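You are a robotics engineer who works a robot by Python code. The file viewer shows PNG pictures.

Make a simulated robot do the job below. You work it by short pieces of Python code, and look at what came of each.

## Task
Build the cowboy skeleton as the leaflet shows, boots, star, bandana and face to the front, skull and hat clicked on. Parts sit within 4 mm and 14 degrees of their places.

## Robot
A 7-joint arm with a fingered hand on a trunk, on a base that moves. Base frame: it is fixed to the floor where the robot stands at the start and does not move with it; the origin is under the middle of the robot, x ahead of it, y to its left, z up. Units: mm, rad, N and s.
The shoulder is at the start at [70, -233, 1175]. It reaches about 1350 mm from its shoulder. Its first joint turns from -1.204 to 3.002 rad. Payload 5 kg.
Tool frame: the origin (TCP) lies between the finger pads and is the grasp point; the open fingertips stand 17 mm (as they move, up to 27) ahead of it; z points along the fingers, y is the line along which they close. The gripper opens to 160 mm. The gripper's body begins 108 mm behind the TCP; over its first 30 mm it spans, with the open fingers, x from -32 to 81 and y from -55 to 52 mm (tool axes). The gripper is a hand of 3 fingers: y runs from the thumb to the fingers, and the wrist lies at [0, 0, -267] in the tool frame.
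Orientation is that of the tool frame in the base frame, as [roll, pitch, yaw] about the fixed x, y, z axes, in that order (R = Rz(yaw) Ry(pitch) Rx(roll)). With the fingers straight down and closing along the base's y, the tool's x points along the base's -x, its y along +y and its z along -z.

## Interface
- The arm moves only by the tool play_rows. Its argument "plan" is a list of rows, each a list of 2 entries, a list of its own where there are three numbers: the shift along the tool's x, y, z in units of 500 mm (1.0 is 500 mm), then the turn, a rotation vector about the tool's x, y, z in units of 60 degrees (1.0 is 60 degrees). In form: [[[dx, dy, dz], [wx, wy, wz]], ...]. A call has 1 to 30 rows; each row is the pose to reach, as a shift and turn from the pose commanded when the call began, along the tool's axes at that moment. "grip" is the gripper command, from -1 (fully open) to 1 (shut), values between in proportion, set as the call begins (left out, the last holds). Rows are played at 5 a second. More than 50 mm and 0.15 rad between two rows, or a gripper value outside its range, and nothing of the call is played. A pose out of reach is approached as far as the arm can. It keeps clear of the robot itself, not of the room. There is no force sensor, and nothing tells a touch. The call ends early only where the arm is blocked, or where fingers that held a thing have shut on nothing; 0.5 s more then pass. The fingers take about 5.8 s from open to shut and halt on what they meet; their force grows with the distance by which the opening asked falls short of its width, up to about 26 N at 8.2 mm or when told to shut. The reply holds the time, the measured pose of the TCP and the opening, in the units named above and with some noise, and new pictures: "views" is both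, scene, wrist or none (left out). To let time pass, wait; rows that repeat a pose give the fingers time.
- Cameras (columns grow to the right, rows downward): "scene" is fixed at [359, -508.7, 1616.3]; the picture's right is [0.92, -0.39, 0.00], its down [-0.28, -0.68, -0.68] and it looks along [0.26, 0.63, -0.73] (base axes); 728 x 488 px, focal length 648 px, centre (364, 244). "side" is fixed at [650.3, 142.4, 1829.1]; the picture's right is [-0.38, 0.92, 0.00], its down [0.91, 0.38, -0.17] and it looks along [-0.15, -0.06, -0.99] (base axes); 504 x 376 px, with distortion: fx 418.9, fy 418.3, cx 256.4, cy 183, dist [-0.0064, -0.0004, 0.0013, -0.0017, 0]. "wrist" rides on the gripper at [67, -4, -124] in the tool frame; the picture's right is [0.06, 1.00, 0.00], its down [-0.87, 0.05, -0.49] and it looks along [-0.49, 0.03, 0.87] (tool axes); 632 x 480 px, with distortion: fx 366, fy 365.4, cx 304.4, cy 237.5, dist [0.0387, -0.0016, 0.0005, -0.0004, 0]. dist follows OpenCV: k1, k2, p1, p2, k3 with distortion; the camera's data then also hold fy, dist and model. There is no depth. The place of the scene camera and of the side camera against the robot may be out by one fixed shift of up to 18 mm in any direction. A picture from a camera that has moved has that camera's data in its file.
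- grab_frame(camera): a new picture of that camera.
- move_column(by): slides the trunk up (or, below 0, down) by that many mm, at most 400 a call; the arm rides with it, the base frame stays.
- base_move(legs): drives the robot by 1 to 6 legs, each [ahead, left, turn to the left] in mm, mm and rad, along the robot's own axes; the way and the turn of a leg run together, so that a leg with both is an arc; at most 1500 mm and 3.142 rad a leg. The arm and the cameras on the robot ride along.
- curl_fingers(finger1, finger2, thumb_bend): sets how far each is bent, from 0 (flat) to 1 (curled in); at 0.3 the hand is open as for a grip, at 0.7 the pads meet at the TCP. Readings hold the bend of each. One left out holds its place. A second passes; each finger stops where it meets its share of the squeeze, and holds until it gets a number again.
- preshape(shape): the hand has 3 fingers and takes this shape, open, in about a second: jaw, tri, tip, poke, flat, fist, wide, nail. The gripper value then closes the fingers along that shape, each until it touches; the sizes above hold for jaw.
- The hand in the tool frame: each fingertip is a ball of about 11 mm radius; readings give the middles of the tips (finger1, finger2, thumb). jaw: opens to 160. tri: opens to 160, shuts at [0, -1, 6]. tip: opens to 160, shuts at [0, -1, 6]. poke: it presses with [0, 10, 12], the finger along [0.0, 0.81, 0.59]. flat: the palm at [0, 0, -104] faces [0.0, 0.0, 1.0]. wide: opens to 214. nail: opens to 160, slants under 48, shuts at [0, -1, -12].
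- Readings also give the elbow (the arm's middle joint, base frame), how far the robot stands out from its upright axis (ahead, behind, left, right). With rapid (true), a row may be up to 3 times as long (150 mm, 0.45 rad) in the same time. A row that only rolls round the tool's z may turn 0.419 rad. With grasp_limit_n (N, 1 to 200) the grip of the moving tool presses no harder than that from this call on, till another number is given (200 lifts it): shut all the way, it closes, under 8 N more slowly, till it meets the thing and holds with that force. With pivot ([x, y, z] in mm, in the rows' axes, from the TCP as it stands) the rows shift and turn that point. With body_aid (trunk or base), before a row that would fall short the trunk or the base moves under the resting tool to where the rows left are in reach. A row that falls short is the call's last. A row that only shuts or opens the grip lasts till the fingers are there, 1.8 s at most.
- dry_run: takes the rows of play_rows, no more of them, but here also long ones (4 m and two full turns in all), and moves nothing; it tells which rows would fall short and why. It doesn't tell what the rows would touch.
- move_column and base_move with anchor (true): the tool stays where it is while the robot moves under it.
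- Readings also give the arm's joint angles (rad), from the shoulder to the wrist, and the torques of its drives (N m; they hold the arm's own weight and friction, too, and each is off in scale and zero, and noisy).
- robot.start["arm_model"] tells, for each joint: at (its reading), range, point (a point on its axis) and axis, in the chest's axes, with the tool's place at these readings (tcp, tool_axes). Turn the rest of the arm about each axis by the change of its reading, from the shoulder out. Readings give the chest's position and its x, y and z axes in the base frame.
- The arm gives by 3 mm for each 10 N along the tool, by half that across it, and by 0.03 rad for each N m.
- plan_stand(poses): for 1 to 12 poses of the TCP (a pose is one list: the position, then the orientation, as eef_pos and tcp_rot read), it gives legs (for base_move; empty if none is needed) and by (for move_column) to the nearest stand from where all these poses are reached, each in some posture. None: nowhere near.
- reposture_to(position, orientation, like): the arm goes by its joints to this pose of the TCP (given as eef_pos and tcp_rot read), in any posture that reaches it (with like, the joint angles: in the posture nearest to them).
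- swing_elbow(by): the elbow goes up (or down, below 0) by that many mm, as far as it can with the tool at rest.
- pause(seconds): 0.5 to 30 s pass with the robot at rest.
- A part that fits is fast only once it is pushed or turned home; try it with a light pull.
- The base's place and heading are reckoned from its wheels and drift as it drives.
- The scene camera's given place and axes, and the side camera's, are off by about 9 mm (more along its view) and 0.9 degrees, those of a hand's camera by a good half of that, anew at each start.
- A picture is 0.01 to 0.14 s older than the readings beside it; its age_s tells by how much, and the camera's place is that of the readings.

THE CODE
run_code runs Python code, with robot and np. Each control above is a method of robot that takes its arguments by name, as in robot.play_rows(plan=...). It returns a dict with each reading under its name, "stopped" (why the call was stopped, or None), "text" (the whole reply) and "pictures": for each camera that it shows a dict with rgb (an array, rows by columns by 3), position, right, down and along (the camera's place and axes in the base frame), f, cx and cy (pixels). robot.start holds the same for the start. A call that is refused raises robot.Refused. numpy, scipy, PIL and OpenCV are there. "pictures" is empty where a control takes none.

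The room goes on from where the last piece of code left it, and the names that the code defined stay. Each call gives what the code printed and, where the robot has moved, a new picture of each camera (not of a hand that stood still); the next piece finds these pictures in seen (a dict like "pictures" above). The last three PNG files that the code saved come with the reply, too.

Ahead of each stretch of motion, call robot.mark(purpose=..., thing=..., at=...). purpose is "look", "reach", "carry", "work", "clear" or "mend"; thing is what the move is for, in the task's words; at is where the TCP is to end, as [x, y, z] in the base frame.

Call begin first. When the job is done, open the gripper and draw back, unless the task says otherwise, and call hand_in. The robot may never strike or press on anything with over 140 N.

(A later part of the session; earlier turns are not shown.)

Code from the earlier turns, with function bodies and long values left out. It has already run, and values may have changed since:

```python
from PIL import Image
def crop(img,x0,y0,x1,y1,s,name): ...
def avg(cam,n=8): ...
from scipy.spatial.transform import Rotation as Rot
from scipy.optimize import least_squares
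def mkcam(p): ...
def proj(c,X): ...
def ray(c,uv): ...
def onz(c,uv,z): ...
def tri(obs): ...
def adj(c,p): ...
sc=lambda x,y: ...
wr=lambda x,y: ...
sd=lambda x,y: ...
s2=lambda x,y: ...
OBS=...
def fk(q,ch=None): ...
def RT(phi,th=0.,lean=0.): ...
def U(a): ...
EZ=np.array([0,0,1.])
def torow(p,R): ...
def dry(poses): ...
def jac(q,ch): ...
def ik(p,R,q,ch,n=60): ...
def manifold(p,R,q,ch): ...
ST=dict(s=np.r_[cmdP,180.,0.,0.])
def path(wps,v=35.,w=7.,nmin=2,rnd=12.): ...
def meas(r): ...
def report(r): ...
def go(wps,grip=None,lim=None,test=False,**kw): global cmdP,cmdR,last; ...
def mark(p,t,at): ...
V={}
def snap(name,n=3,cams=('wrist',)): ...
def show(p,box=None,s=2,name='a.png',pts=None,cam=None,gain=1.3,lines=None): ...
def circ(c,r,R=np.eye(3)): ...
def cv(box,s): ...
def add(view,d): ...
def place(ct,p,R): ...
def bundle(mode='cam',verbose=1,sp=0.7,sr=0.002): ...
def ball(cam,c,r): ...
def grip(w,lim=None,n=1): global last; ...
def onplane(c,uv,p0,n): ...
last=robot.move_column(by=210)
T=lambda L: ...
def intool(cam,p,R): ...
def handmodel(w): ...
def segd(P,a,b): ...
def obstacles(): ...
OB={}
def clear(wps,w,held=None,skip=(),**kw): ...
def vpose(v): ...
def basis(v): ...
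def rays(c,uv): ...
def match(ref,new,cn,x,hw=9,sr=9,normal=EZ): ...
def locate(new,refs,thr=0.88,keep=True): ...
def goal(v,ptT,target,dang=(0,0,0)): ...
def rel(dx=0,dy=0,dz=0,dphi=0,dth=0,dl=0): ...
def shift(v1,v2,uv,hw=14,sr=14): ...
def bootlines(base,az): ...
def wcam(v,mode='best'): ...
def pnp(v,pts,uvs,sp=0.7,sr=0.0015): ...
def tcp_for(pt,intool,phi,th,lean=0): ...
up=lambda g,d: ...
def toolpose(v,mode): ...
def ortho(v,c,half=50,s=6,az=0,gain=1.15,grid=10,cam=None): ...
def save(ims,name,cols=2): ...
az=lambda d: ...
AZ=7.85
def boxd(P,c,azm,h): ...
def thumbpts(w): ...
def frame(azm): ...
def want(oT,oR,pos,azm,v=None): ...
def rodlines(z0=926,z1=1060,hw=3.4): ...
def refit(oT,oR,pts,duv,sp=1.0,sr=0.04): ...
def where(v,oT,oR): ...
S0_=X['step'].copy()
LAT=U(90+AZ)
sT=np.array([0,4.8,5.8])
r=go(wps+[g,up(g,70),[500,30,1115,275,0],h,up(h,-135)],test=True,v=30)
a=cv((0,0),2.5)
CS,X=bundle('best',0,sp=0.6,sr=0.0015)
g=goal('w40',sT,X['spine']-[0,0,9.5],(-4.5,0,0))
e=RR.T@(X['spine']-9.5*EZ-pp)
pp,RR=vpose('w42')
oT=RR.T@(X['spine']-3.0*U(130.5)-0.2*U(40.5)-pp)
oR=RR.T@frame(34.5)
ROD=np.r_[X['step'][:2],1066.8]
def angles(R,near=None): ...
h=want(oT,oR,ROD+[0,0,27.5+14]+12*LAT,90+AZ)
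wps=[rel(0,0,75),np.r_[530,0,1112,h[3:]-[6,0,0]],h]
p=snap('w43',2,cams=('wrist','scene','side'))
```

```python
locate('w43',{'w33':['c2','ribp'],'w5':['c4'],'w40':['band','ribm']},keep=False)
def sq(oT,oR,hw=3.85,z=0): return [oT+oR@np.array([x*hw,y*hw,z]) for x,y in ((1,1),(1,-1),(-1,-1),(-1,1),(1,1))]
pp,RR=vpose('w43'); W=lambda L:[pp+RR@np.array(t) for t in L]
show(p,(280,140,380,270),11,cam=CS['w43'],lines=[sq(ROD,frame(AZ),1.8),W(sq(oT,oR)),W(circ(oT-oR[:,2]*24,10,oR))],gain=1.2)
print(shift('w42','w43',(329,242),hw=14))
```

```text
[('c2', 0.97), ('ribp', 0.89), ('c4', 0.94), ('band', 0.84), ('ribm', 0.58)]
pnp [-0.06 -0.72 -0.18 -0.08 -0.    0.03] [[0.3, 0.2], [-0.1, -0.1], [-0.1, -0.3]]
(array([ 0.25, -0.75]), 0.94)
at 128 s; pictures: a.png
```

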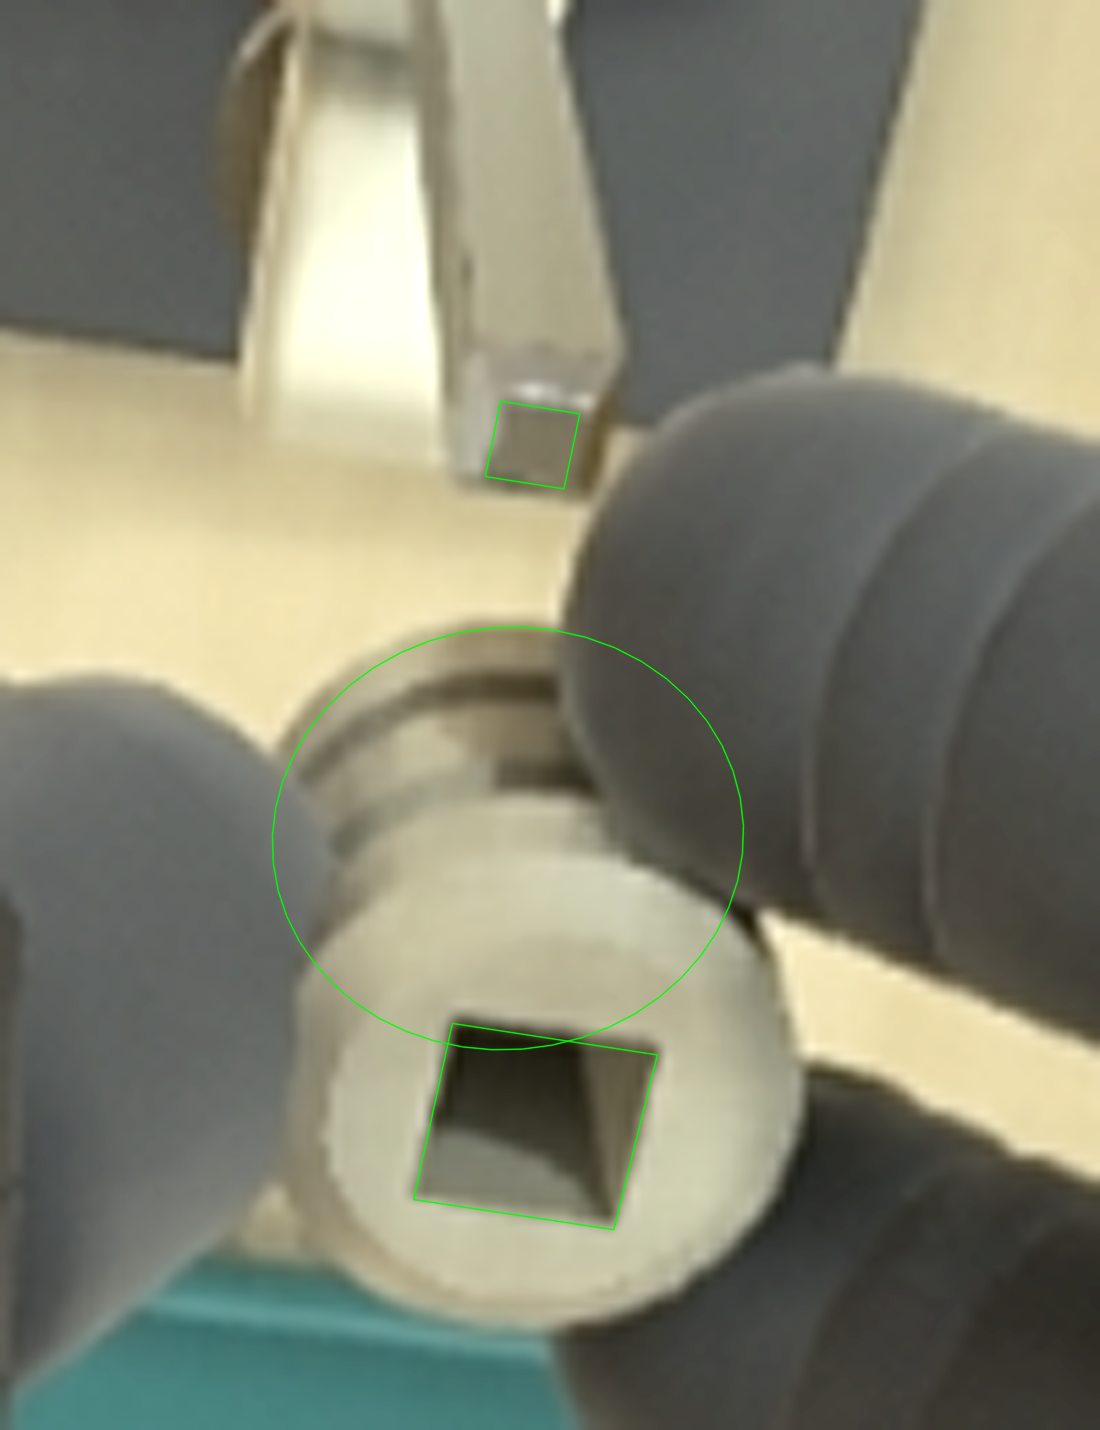

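```python
oT=oT+[0.3,0.1,0]
g=want(oT,oR,ROD+[0,0,30.5],90+AZ,'w43'); print(g-ST['s'])
go([up(g,5),g],v=7,rnd=2)
snap('w44',1); locate('w44',{'w43':['c2','c4','ribp','band','ribm']},keep=False); e=where('w44',oT,oR)-ROD; print(e)
go([rel(-e[0],-e[1],-2),rel(-e[0],-e[1],-14)],v=3,rnd=0)
snap('w45',1); locate('w45',{'w43':['c2','c4','ribp','band','ribm']},keep=False); e=where('w45',oT,oR)-ROD; sh=shift('w43','w45',(329,242),hw=16); print(e,sh)
v='w45'
if abs(e[2]-16.5)<1.3 and np.abs(sh[0]).max()<1.6:
    go([rel(-e[0]*.6,-e[1]*.6,-28)],v=7)
    snap('w46',1); v='w46'; locate(v,{'w45':['c2','c4','ribp','band','ribm']},keep=False); e=where(v,oT,oR)-ROD; sh=shift('w45',v,(322,212),hw=12); print(e,sh)
show(V[v],(270,140,390,300),7,gain=1.2)
```

```text
[  1.97 -11.23 -10.72   0.35   0.25   0.07]
t 129.5 stop None p [ 554.4  -99.9 1093.8] dP [-0.77  1.08  1.55] dR [ 0.06 -0.14 -0.33] w 9.3
  tips [[14.5, 11.8, 6.9], [-15.0, 14.9, 6.0], [0.4, -16.3, 4.5]] q [1.93, 0.539, -2.019, 2.293, -1.18, 0.058, -0.117] elb [542.0, -492.9, 1615.1] tq [37.98, -4.56, 14.29, -2.07, 0.13, -0.12, 0.1]
[('c2', 0.99), ('c4', 1.0), ('ribp', 0.97), ('band', 0.99), ('ribm', 0.95)]
pnp [-0.03 -0.69 -0.   -0.04  0.01  0.09] [[-0.0, -0.1], [-0.1, -0.2], [-0.0, 0.1], [0.3, -0.2], [0.0, 0.2]]
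obj [ 552.63 -101.7  1097.47] az 97.96 up [-0.14 -0.28]
[-0.36  0.19 30.67]
t 131.2 stop None p [ 553.8 -102.3 1080.5] dP [-1.72 -1.13  2.25] dR [ 0.03 -0.03 -0.33] w 9.3
  tips [[14.5, 11.8, 6.9], [-15.0, 14.9, 6.0], [0.4, -16.3, 4.5]] q [1.908, 0.538, -2.028, 2.288, -1.175, 0.033, -0.122] elb [544.6, -491.6, 1606.4] tq [39.5, -3.9, 14.84, -0.8, 0.5, -0.27, 0.14]
[('c2', 0.99), ('c4', 0.99), ('ribp', 0.95), ('band', 0.99), ('ribm', 0.94)]
pnp [-0.06 -0.44  0.15 -0.04  0.    0.11] [[-0.3, -0.0], [0.1, -0.1], [0.2, -0.1], [0.3, -0.1], [-0.1, 0.3]]
obj [ 552.62 -102.33 1083.9 ] az 97.98 up [-0.04 -0.26]
[-0.37 -0.44 17.1 ] (array([0.  , 0.25]), 0.99)
t 133.0 stop None p [ 553.3 -101.3 1051. ] dP [-2.45 -0.39  0.75] dR [ 0.03 -0.03 -0.33] w 9.2
  tips [[14.5, 11.8, 6.9], [-15.0, 14.9, 6.0], [0.4, -16.3, 4.5]] q [1.871, 0.525, -2.056, 2.272, -1.155, -0.016, -0.133] elb [553.9, -487.4, 1589.6] tq [39.4, -3.68, 16.41, -0.37, 1.1, -0.15, 0.27]
[('c2', 0.99), ('c4', 1.0), ('ribp', 0.96), ('band', 0.99), ('ribm', 0.95)]
pnp [ 0.05 -0.77  0.05 -0.03 -0.    0.08] [[-0.2, -0.3], [0.0, -0.0], [0.1, -0.2], [0.1, 0.0], [0.1, 0.4]]
obj [ 552.68 -102.17 1055.28] az 97.95 up [-0.05 -0.27]
[ -0.31  -0.28 -11.52] (array([0.25, 0.  ]), 0.99)
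at 133 s; pictures: scene, wrist, side, a.png
```

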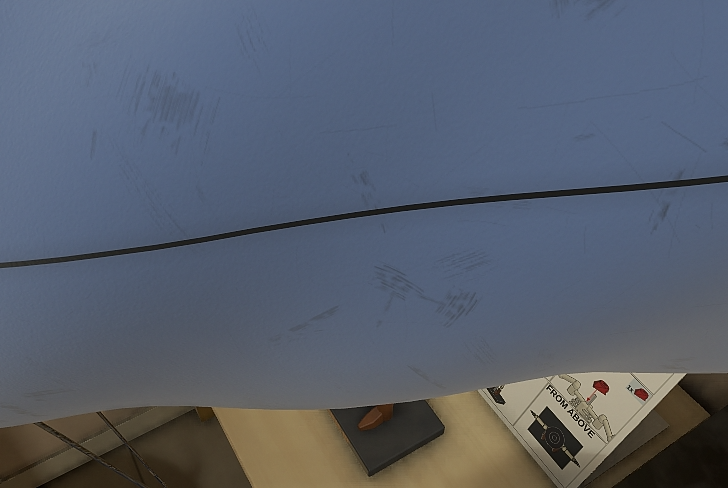

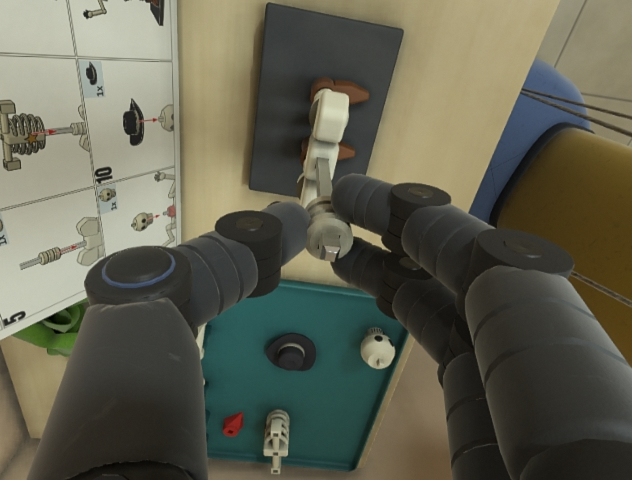

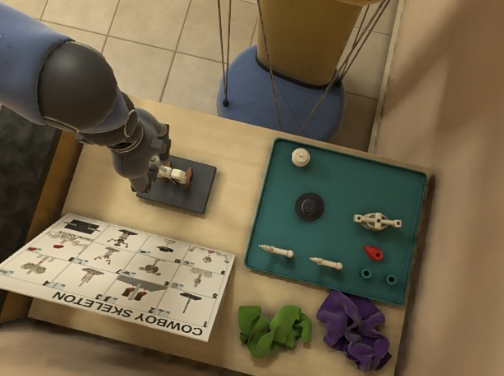

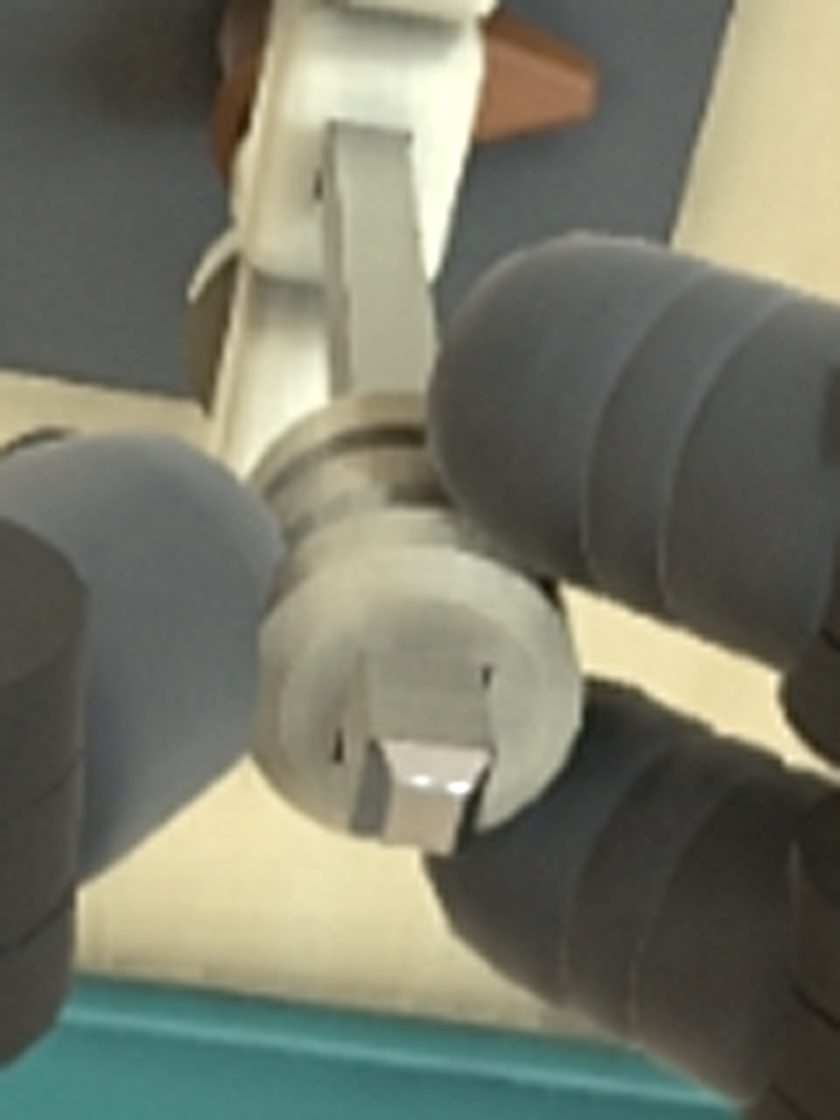

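```python
go([rel(0,0.1,-66),rel(0,0.1,-73)],v=11,rnd=0)
snap('w47',1); v='w47'; locate(v,{'w46':['c2','c4','band','ribm']},keep=False); e=where(v,oT,oR)-X['step']; sh=shift('w46',v,(322,212),hw=12); print(e,sh)
if e[2]<57.5:
    mark('clear','spine',rel(8,-60,40))
    grip(34)
    snap('w48',1); locate('w48',{'w46':['c2','c4','band','ribm']},keep=False); pp,RR=vpose('w47')
    show(V['w48'],(260,110,400,320),6,gain=1.2,cam=CS['w48'],lines=[W(sq(oT,oR)),W(circ(oT-oR[:,2]*3,10,oR))])
b=cv((270,290),6); F=frame(15.4); rc=X['ribc']
for uv in [(700,640),(690,542),(675,458),(660,380),(655,315)]: print(F.T@(onplane(CS['w2'],b(*uv),rc-15*F[:,0],F[:,0])-rc))
for uv in [(470,668),(425,590),(392,500),(405,430),(437,365)]: print(F.T@(onplane(CS['w2'],b(*uv),rc-4*F[:,0],F[:,0])-rc))
```

```text
t 135.1 stop None p [553.8 -99.2 980.6] dP [-1.95  1.61  3.35] dR [-0.08 -0.06 -0.22] w 9.7
  tips [[14.5, 11.8, 6.9], [-15.0, 14.9, 6.0], [0.4, -16.3, 4.5]] q [1.763, 0.504, -2.11, 2.22, -1.115, -0.131, -0.175] elb [572.2, -476.9, 1534.6] tq [39.25, -3.65, 15.61, 1.26, 1.66, -0.04, 0.27]
[('c2', 0.35), ('c4', 1.0), ('band', 0.0), ('ribm', 0.0)]
pnp [-0.35 -0.79  0.14 -0.03  0.02  0.  ] [[0.1, -0.1]]
obj [ 552.59 -101.48  983.54] az 97.98 up [-0.06 -0.16]
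[-0.4   0.41 56.61] (array([-0.5,  0. ]), 0.97)
t 136.5 stop None p [ 553.3 -100.4  979.3] dP [-2.45  0.41  2.05] dR [ 0.06 -0.14 -0.33] w 33.5
  tips [[15.0, 27.9, 6.0], [-15.4, 26.4, 5.4], [0.1, -29.0, 4.9]] q [1.761, 0.504, -2.11, 2.22, -1.112, -0.134, -0.175] elb [573.5, -478.1, 1533.4] tq [40.72, -2.48, 15.12, 1.01, 0.19, -0.1, 0.2]
  bend [0.61, 0.62, 0.62]
[('c2', 0.42), ('c4', 0.99), ('band', 0.0), ('ribm', 0.0)]
pnp [-0.24 -0.24  0.08 -0.01  0.01 -0.  ] [[0.1, -0.0]]
[-15.    -5.63 -12.95]
[-15.    -5.06 -24.  ]
[-15.    -5.36 -33.99]
[-15.    -5.8  -43.83]
[-15.    -5.18 -52.7 ]
[ -4.   -27.9  -11.23]
[ -4.   -32.63 -19.09]
[ -4.   -36.08 -29.03]
[ -4.   -34.09 -38.09]
[ -4.   -29.55 -47.49]
at 136 s; pictures: scene, wrist, side, a.png
```

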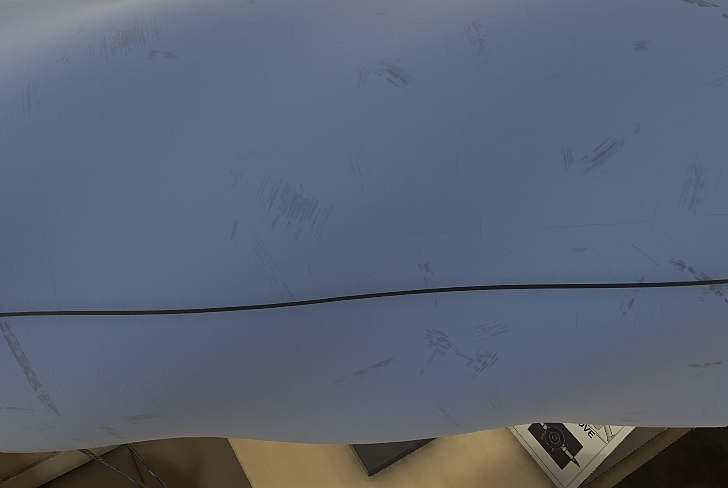

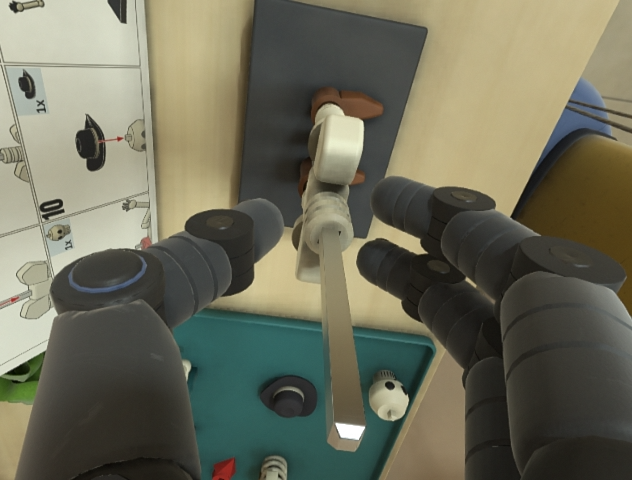

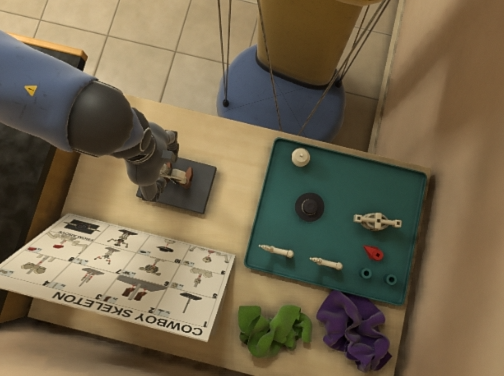

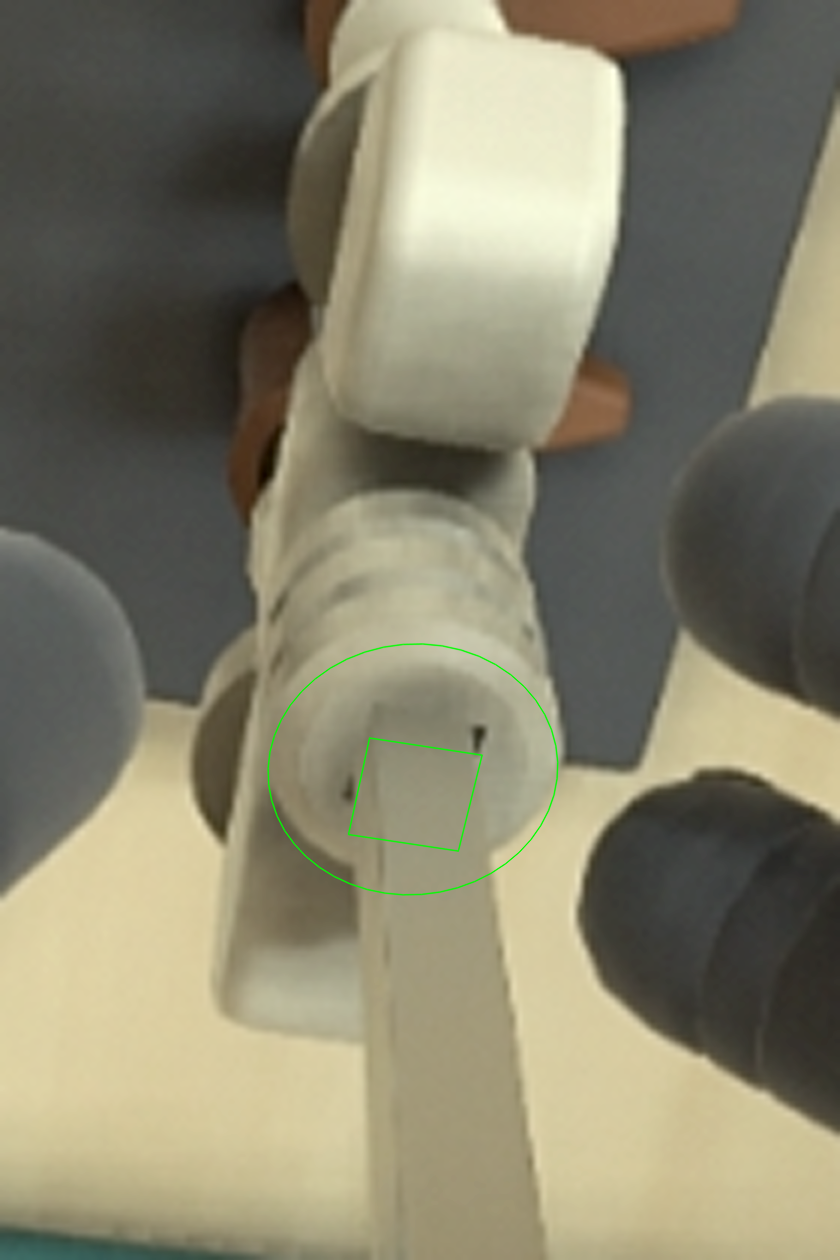

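```python
show(V['w48'],(315,410,380,470),14,'a.png',gain=1.2,cam=CS['w48'],lines=[sq(ROD,frame(AZ),1.8)])
rT=np.array([0,0.5,5.5])
def drypath(wps): 
    Q=path(wps,v=45,w=8); idx=np.unique(np.linspace(0,len(Q)-1,min(len(Q),30)).round().astype(int))
    r=robot.dry_run(plan=[torow(q[:3],RT(*q[3:])) for q in Q[idx]]); print(len(idx),r['text'].split('\n')[0]); return 'every row' in r['text']
for pk,pl in [(285.4,97.85),(285.4,457.85),(465.4,277.85)]:
    g=tcp_for(X['ribc']-[0,0,18.5],rT,pk,0); h=tcp_for(ROD+[0,0,55],rT,pl,0)
    print(pk,pl); drypath([rel(2,-14,25),[555,-180,1020,284,0],[442,-155,1010,284,0],up(g,90),g,up(g,80),h,up(h,-105)])
```

```text
285.4 97.85
30 would fall short: row 28, 29, 30 (row 28: joint 3, 7 at its end (1 is at the shoulder); short by 1.0 mm and 0.07 rad; the last pose is in reach with the trunk moved by 50.0 mm; with body_aid the robot looks for a place from which the rows are in reach)
285.4 457.85
30 would fall short: row 28, 29, 30 (row 28: joint 3, 7 at its end (1 is at the shoulder); short by 10.0 mm and 0.052 rad; the last pose is in reach with the trunk moved by 50.0 mm; with body_aid the robot looks for a place from which the rows are in reach)
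465.4 277.85
30 would fall short: row 15, 16 (row 15: joint 5, 7 at its end (1 is at the shoulder); short by 2.0 mm and 0.175 rad; another posture of the arm reaches the last pose; with body_aid the robot looks for a place from which the rows are in reach)
at 136 s; pictures: scene, wrist, side, a.png
```

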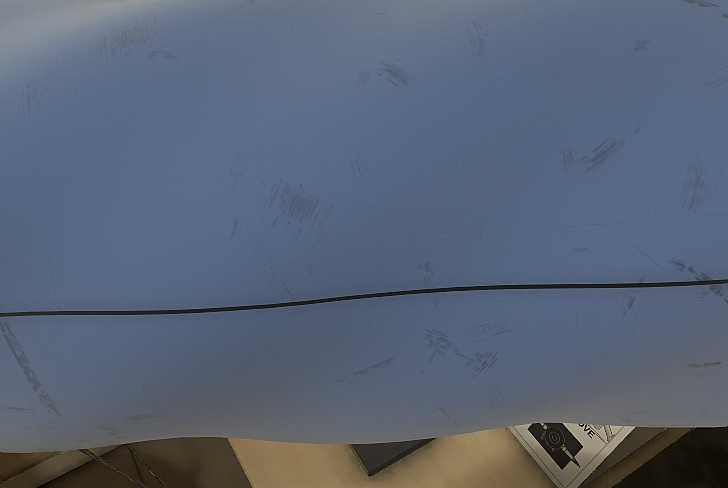

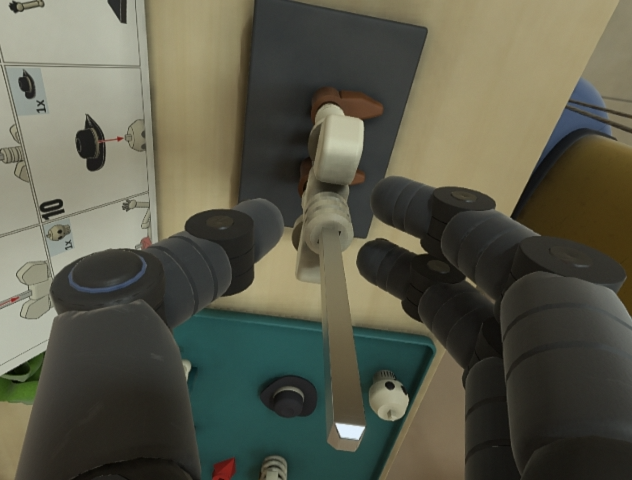

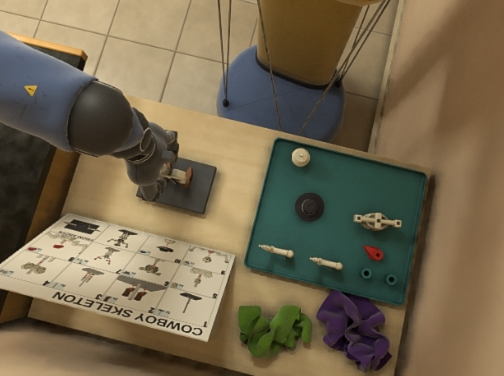

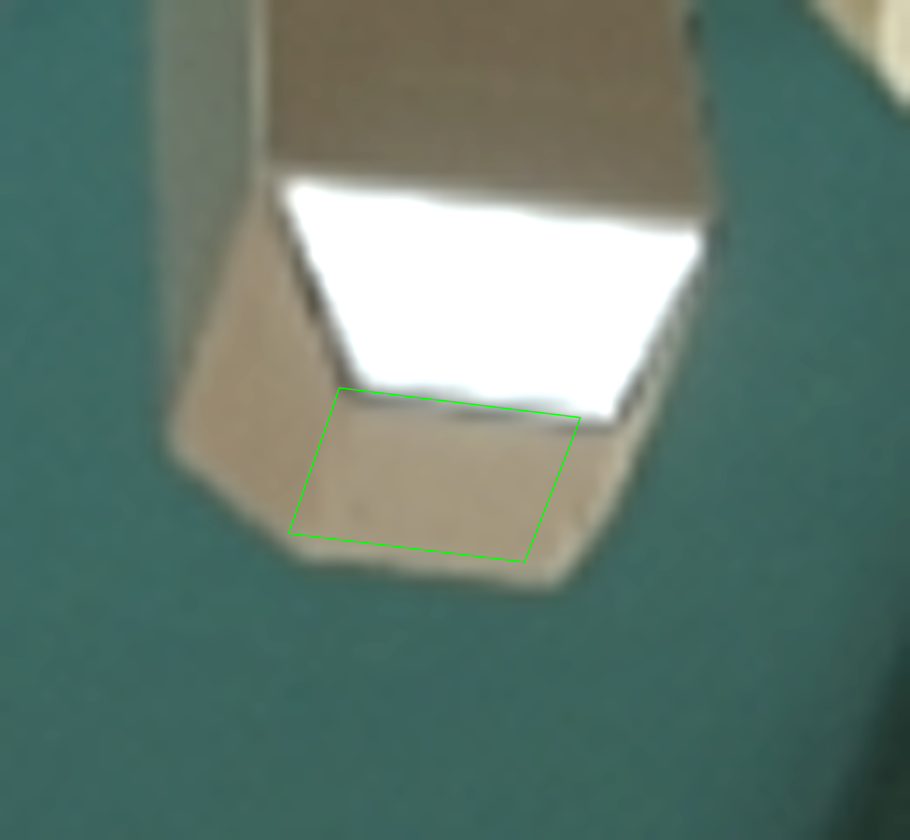

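```python
pre=[rel(2,-14,25),[555,-180,1020,284,0],[442,-155,1010,284,0]]
for pk,pl,th in [(285.4,457.85,3),(285.4,457.85,5),(285.4,457.85,8),(285.4,97.85,-5),(285.4,97.85,-8)]:
    g=tcp_for(X['ribc']-[0,0,18.5],rT,pk,th); h=tcp_for(ROD+[0,0,55],rT,pl,th)
    print(pk,pl,th); drypath(pre+[up(g,90),g,up(g,80),h,up(h,-105)])
ch=np.array(last['chest position']); qn=np.array(last['joint angles'])
for nm,pos,phi,th in [('rib',ROD-[0,0,50],457.85,0),('rib',ROD-[0,0,50],457.85,7),('ribtop',ROD+[0,0,50],457.85,7),('rib',ROD-[0,0,50],97.85,-7),('ribtop',ROD+[0,0,50],97.85,-7),('armL',ROD-[0,0,25]+66*LAT,457.85,25),('armL',ROD-[0,0,25]+66*LAT,457.85,15),('armL',ROD-[0,0,25]+66*LAT,457.85,5)]:
    s=tcp_for(pos,rT,phi,th); qq=qn.copy(); qq[6]-=np.radians(phi-284)
    m=manifold(s[:3],RT(*s[3:]),qq,ch); b_=max(m,key=lambda a:a[1]); print(nm,phi,th,round(b_[1],2),b_[2],b_[3].round(0),'near',ik(s[:3],RT(*s[3:]),qq,ch)[0])
```

```text
285.4 457.85 3
30 would fall short: row 28, 29, 30 (row 28: joint 3, 7 at its end (1 is at the shoulder); short by 6.0 mm and 0.035 rad; the last pose is in reach with the trunk moved by -400.0 mm; with body_aid the robot looks for a place from which the rows are in reach)
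285.4 457.85 5
30 would fall short: row 29, 30 (row 29: joint 3, 7 at its end (1 is at the shoulder); short by 39.0 mm and 0.017 rad; the last pose is in reach with the trunk moved by -400.0 mm; with body_aid the robot looks for a place from which the rows are in reach)
285.4 457.85 8
30 every row is in reach
285.4 97.85 -5
30 would fall short: row 11, 28, 29, 30 (row 11: the arm would meet the robot's body; short by 9.0 mm and 0.0 rad; another posture of the arm reaches the last pose; with body_aid the robot looks for a place from which the rows are in reach)
285.4 97.85 -8
30 would fall short: row 11, 12, 13, 14, 28, 29, 30 (row 11: the arm would meet the robot's body; short by 30.0 mm and 0.0 rad; another posture of the arm reaches the last pose; with body_aid the robot looks for a place from which the rows are in reach)
rib 457.85 0 -0.09 [ 2.2   0.14 -2.66  2.26 -0.47  0.02 -3.09] [ 543. -298. 1760.] near [ 1.82  0.52 -2.08  2.25 -1.14 -0.06 -3.19]
rib 457.85 7 -0.02 [ 2.17  0.1  -2.57  2.25 -0.63  0.04 -3.02] [ 553. -271. 1748.] near [ 1.83  0.41 -2.09  2.23 -1.22 -0.05 -3.11]
ribtop 457.85 7 -0.01 [ 2.39  0.1  -2.57  2.3  -0.58  0.2  -3.01] [ 479. -273. 1845.] near [ 1.98  0.45 -2.01  2.28 -1.27  0.12 -3.09]
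rib 97.85 -7 0.04 [ 1.49  0.69 -1.67  2.24 -1.37 -0.12  2.96] [ 526. -568. 1418.] near [ 1.8   0.62 -2.07  2.25 -1.05 -0.06  3.  ]
ribtop 97.85 -7 -0.03 [ 1.63  0.7  -1.59  2.3  -1.43  0.06  3.04] [ 525. -571. 1485.] near [ 1.94  0.65 -1.99  2.31 -1.11  0.11  3.06]
armL 457.85 25 0.17 [ 2.11 -0.14 -2.35  2.13 -1.02  0.24 -2.83] [ 560. -135. 1719.] near [ 1.86  0.05 -2.08  2.1  -1.43  0.13 -2.9 ]
armL 457.85 15 0.14 [ 2.17 -0.05 -2.41  2.19 -0.82  0.17 -2.87] [ 551. -183. 1748.] near [ 1.86  0.18 -2.05  2.17 -1.32  0.06 -2.94]
armL 457.85 5 0.07 [ 2.21  0.03 -2.49  2.23 -0.62  0.1  -2.93] [ 543. -233. 1766.] near [ 1.84  0.33 -2.03  2.21 -1.21  0.01 -3.02]
at 136 s; pictures: scene, wrist, side
```

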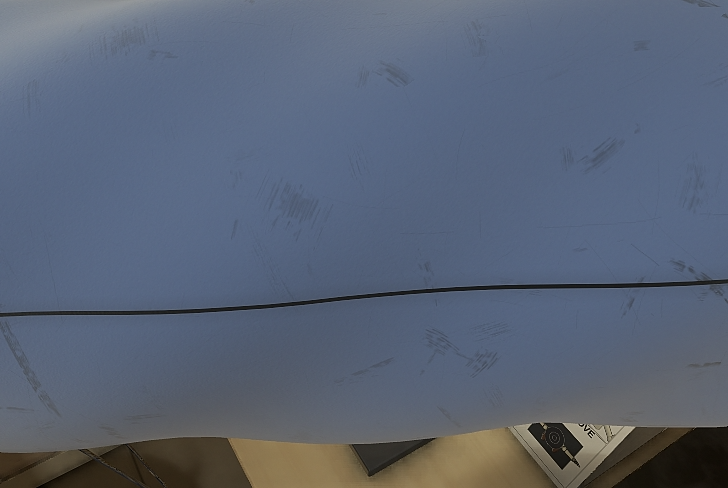

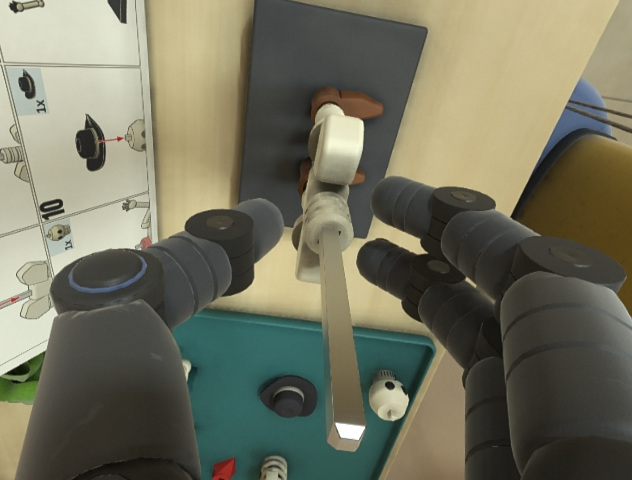

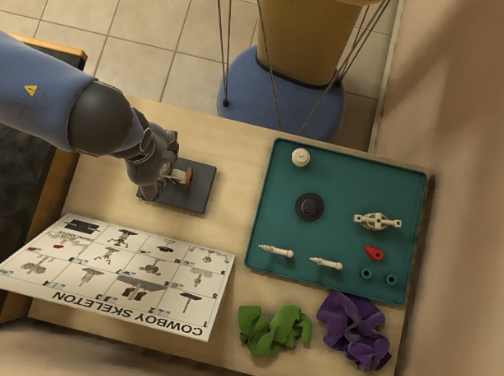

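```python
for uv in [(1274,103),(1297,110),(1270,160),(1293,55),(1252,112)]: print(F.T@(onplane(CS['w23'],np.array(uv)/2.5,rc+19.5*F[:,0],F[:,0])-rc))
for nm,pos,phi,th in [('rib',ROD-[0,0,55],457.85,20),('ribtop',ROD+[0,0,50],457.85,20),('rib',ROD-[0,0,55],455,20),('pick',rc-[0,0,24],285.4,20)]:
    s=tcp_for(pos,rT,phi,th); qq=qn.copy(); qq[6]-=np.radians(phi-284)
    m=manifold(s[:3],RT(*s[3:]),qq,ch); b_=max(m,key=lambda a:a[1]); print(nm,phi,th,round(b_[1],2),b_[2],b_[3].round(0),'near',ik(s[:3],RT(*s[3:]),qq,ch)[0])
for pl in (457.85,462):
    g=tcp_for(X['ribc']-[0,0,23.5],rT,285.4,20); h=tcp_for(ROD+[0,0,50],rT,pl,20)
    drypath(pre+[up(g,90),g,up(g,80),h,up(h,-105)])
```

```text
[ 19.5   -0.45 -34.14]
[ 19.5   -0.82 -22.95]
[ 19.5   10.38 -30.61]
[ 19.5  -10.03 -29.8 ]
[ 19.5    2.92 -44.36]
rib 457.85 20 0.08 [ 2.07  0.02 -2.43  2.19 -0.96  0.08 -2.92] [ 580. -224. 1700.] near [ 1.83  0.22 -2.13  2.17 -1.36 -0.   -2.98]
ribtop 457.85 20 0.08 [ 2.35 -0.03 -2.48  2.26 -0.78  0.27 -2.92] [ 492. -195. 1829.] near [ 1.99  0.26 -2.04  2.23 -1.4   0.17 -2.99]
rib 455 20 0.12 [ 2.07  0.02 -2.43  2.18 -0.96  0.1  -2.89] [ 580. -226. 1699.] near [ 1.83  0.22 -2.13  2.16 -1.36  0.02 -2.95]
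pick 285.4 20 0.33 [ 1.16 -0.07 -1.74  1.65 -1.09 -0.36 -0.24] [ 580. -160. 1226.] near [ 1.37 -0.14 -1.98  1.68 -0.86 -0.22 -0.11]
30 every row is in reach
30 every row is in reach
at 136 s; pictures: scene, wrist, side
```

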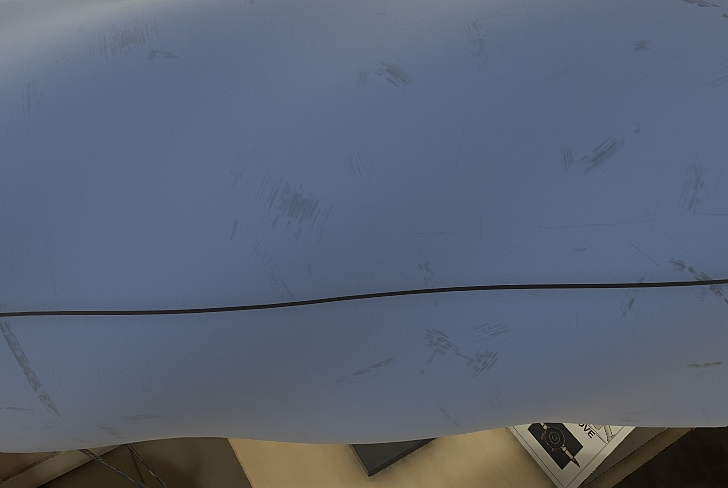

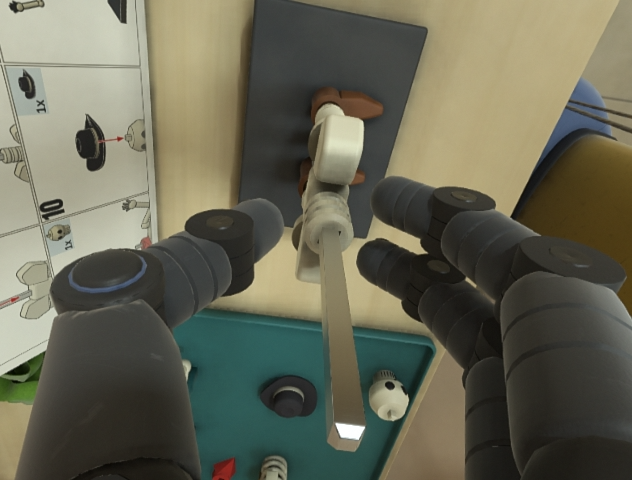

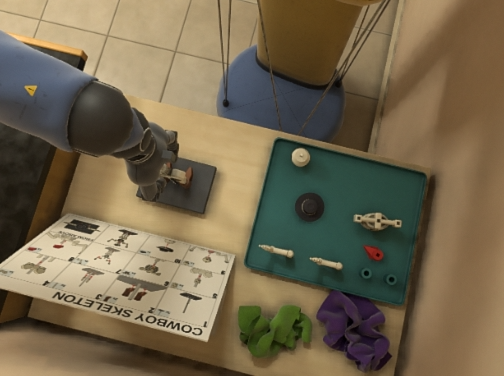

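```python
OB['spine']=(S0_+[0,0,35],S0_+[0,0,47],10.5)
rT=np.array([0,1.0,6.0])
g=tcp_for(X['ribc']-[0,0,22.8],rT,285.4,20)
wps=[rel(2,-14,25),[557,-185,1020,283,2],[440,-155,1010,275,8],[425,50,985,280,15],up(g,95),up(g,55)]
clear(wps,45,v=30,rnd=12)
if drypath(wps+[g]):
    mark('reach','ribcage',g)
    go(wps,grip=56,v=33,rnd=12)
    p=snap('w49',1,cams=('wrist','scene','side'))
    locate('w49',{'w23':['ribc','ribp','band'],'w40':['ribm']},keep=False)
    show(p,None,2.5,cam=CS['w49'],lines=[sq(X[n],F) for n in ('ribm','ribc','ribp')],gain=1.2)
    show(V['w49_S'],(310,270,440,450),7,'b.png',gain=1.4,cam=CS['S'],lines=[circ(np.r_[ROD[:2],980.5],8)])
```

```text
{'rod': (np.float64(8.3), 0.0, [0.0, 3.0, -135.0]), 'legL': (np.float64(37.6), 0.0, [-15.0, 34.0, 6.0]), 'legR': (np.float64(34.7), 0.0, [15.0, 34.0, 6.0]), 'pelvis': (np.float64(13.2), 0.0, [15.0, 34.0, 6.0]), 'spine': (np.float64(11.8), 0.03, [-15.0, 34.0, 6.0])}
22 every row is in reach
t 142.9 stop None p [460.4 374.6 899.4] dP [-0.02 -0.18  2.3 ] dR [-0.19  0.04  0.09] w 56.3
  tips [[15.2, 38.8, 5.2], [-14.6, 38.5, 5.3], [-0.1, -40.4, 5.5]] q [1.471, -0.138, -1.955, 1.763, -0.874, -0.18, -0.009] elb [618.4, -118.8, 1389.8] tq [41.14, -3.22, 19.59, 2.31, 1.41, 0.04, 0.16]
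[('ribc', 0.94), ('ribp', 0.95), ('band', 0.98), ('ribm', 0.88)]
pnp [ 0.55 -0.25  0.41  0.02 -0.02 -0.07] [[-0.4, 0.1], [-0.5, -0.1], [-0.1, 0.3], [0.9, -0.2]]
at 143 s; pictures: scene, wrist, side, a.png, b.png
```

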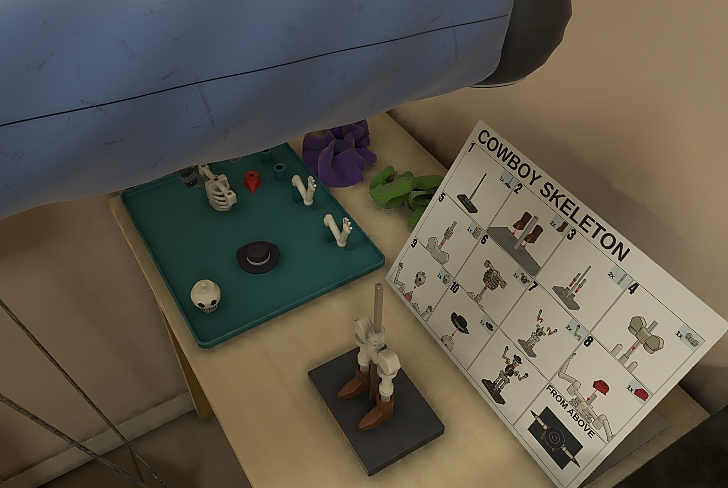

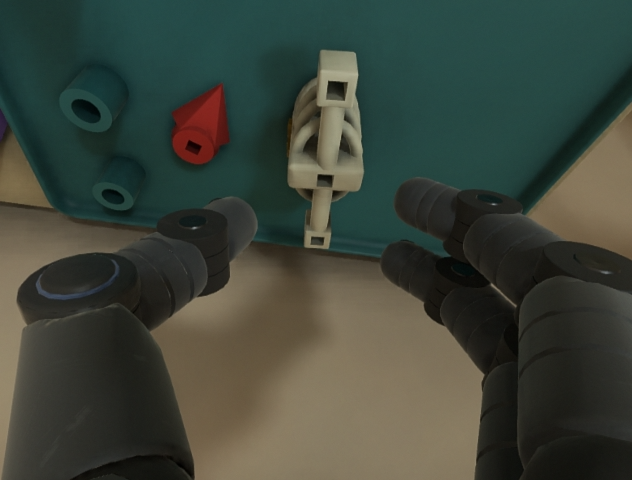

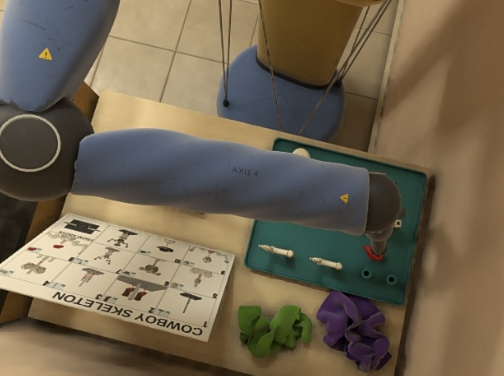

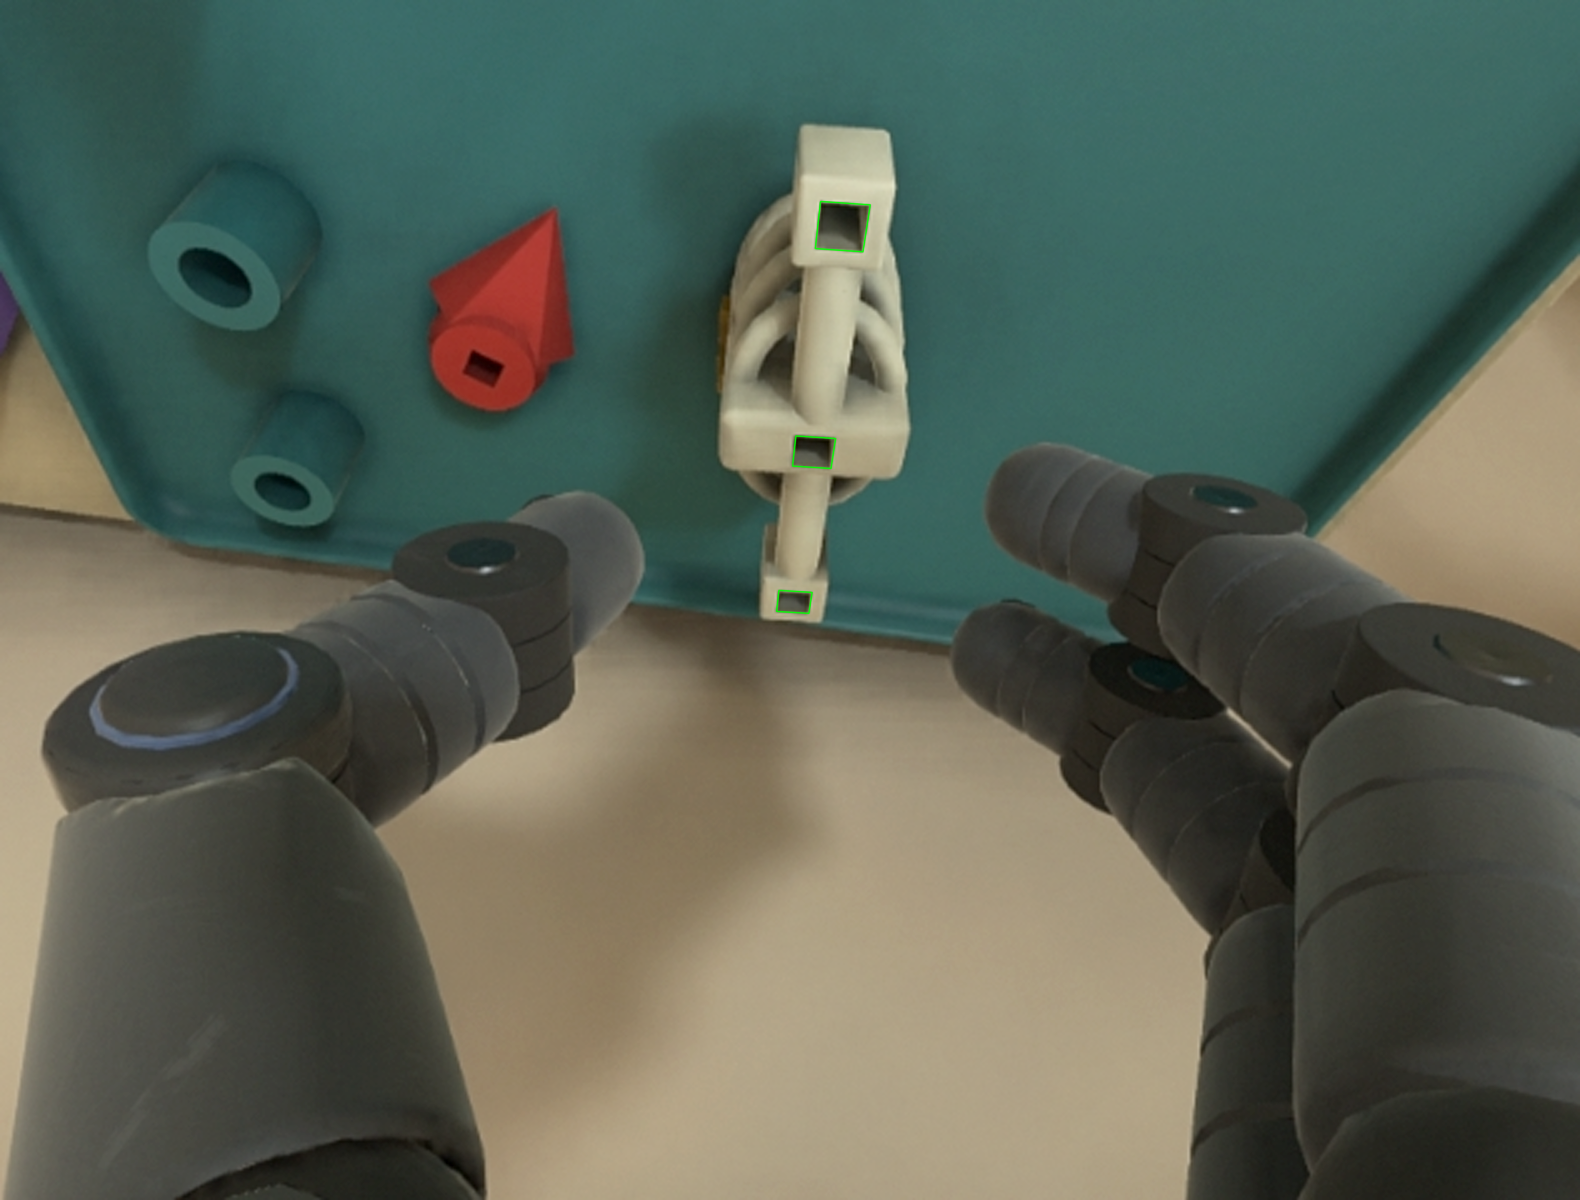

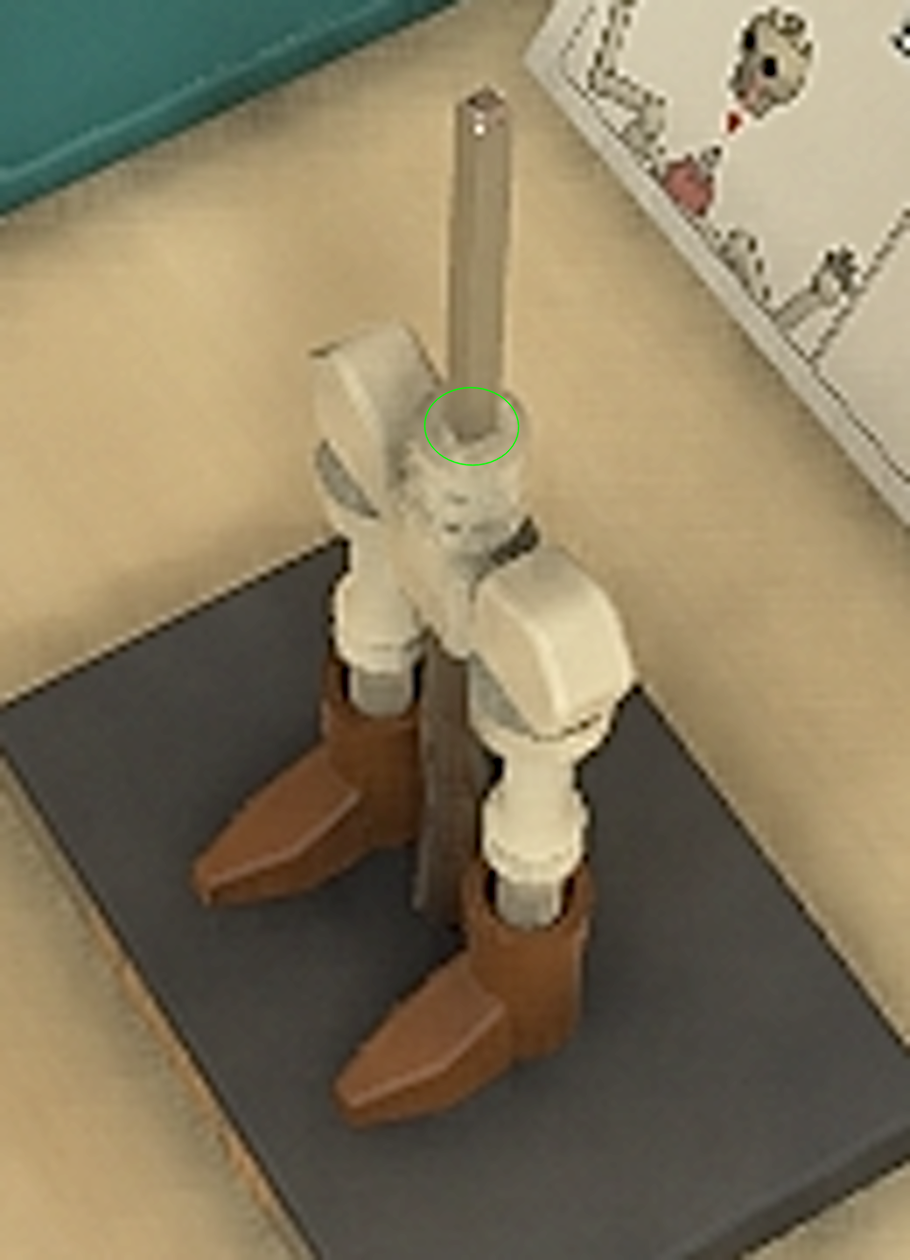

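```python
g=goal('w49',rT,X['ribc']-[0,0,22.8])
go([g],grip=50,v=12)
p=snap('w50',1)
locate('w50',{'w49':['ribm','ribc','ribp','band','bandtip']},keep=False)
pp,RR=vpose('w50'); e=RR.T@(X['ribc']-22.8*EZ-pp); print(e)
if np.linalg.norm(e-rT)<1.8:
    grip(0,10)
    p=snap('w51',1); locate('w51',{'w50':['band','bandtip']},keep=False)
    show(V['w50'],(255,70,405,320),5,'a.png',gain=1.3);show(V['w51'],(255,70,405,320),5,'b.png',gain=1.3)
    save([np.array(Image.open(n)) for n in ('a.png','b.png')],'b.png')
    for n in ('ribm','ribc','ribp'): print(shift('w50','w51',proj(CS['w50'],X[n])[0],hw=12))
```

```text
t 144.7 stop None p [459.5 375.2 844.6] dP [-0.49  0.25  3.01] dR [-0.19  0.04  0.09] w 50.7
  tips [[15.4, 34.8, 6.3], [-15.1, 34.6, 5.6], [0.1, -36.9, 5.1]] q [1.41, -0.15, -2.016, 1.702, -0.822, -0.206, -0.066] elb [611.4, -117.1, 1353.0] tq [40.0, -4.96, 18.38, 2.94, 1.44, -0.09, 0.16]
[('ribm', 0.93), ('ribc', 0.95), ('ribp', 0.89), ('band', 0.79), ('bandtip', 0.99)]
pnp [ 0.26 -0.16  0.13 -0.   -0.    0.02] [[-0.0, -0.0], [-0.2, 0.1], [0.4, -0.0], [-0.0, -0.1]]
[0.16 1.02 5.81]
t 146.2 stop None p [459.5 375.3 844.6] dP [-0.49  0.35  3.01] dR [-0.19  0.04  0.09] w 32.6
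  tips [[14.5, 26.2, 5.7], [-15.5, 27.0, 5.1], [0.7, -27.3, 4.4]] q [1.41, -0.15, -2.016, 1.702, -0.82, -0.206, -0.066] elb [611.4, -117.1, 1353.0] tq [40.18, -6.04, 19.16, 2.57, 1.38, -0.17, 0.18]
  bend [0.62, 0.62, 0.62]
[('band', 0.83), ('bandtip', 0.99)]
pnp [ 0.47 -0.25 -0.14 -0.   -0.   -0.  ] [[-0.0, -0.1]]
(array([2.5, 0. ]), 0.99)
(array([2. , 0.5]), 0.99)
(array([1.5, 1. ]), 0.98)
at 146 s; pictures: scene, wrist, side, a.png, b.png
```

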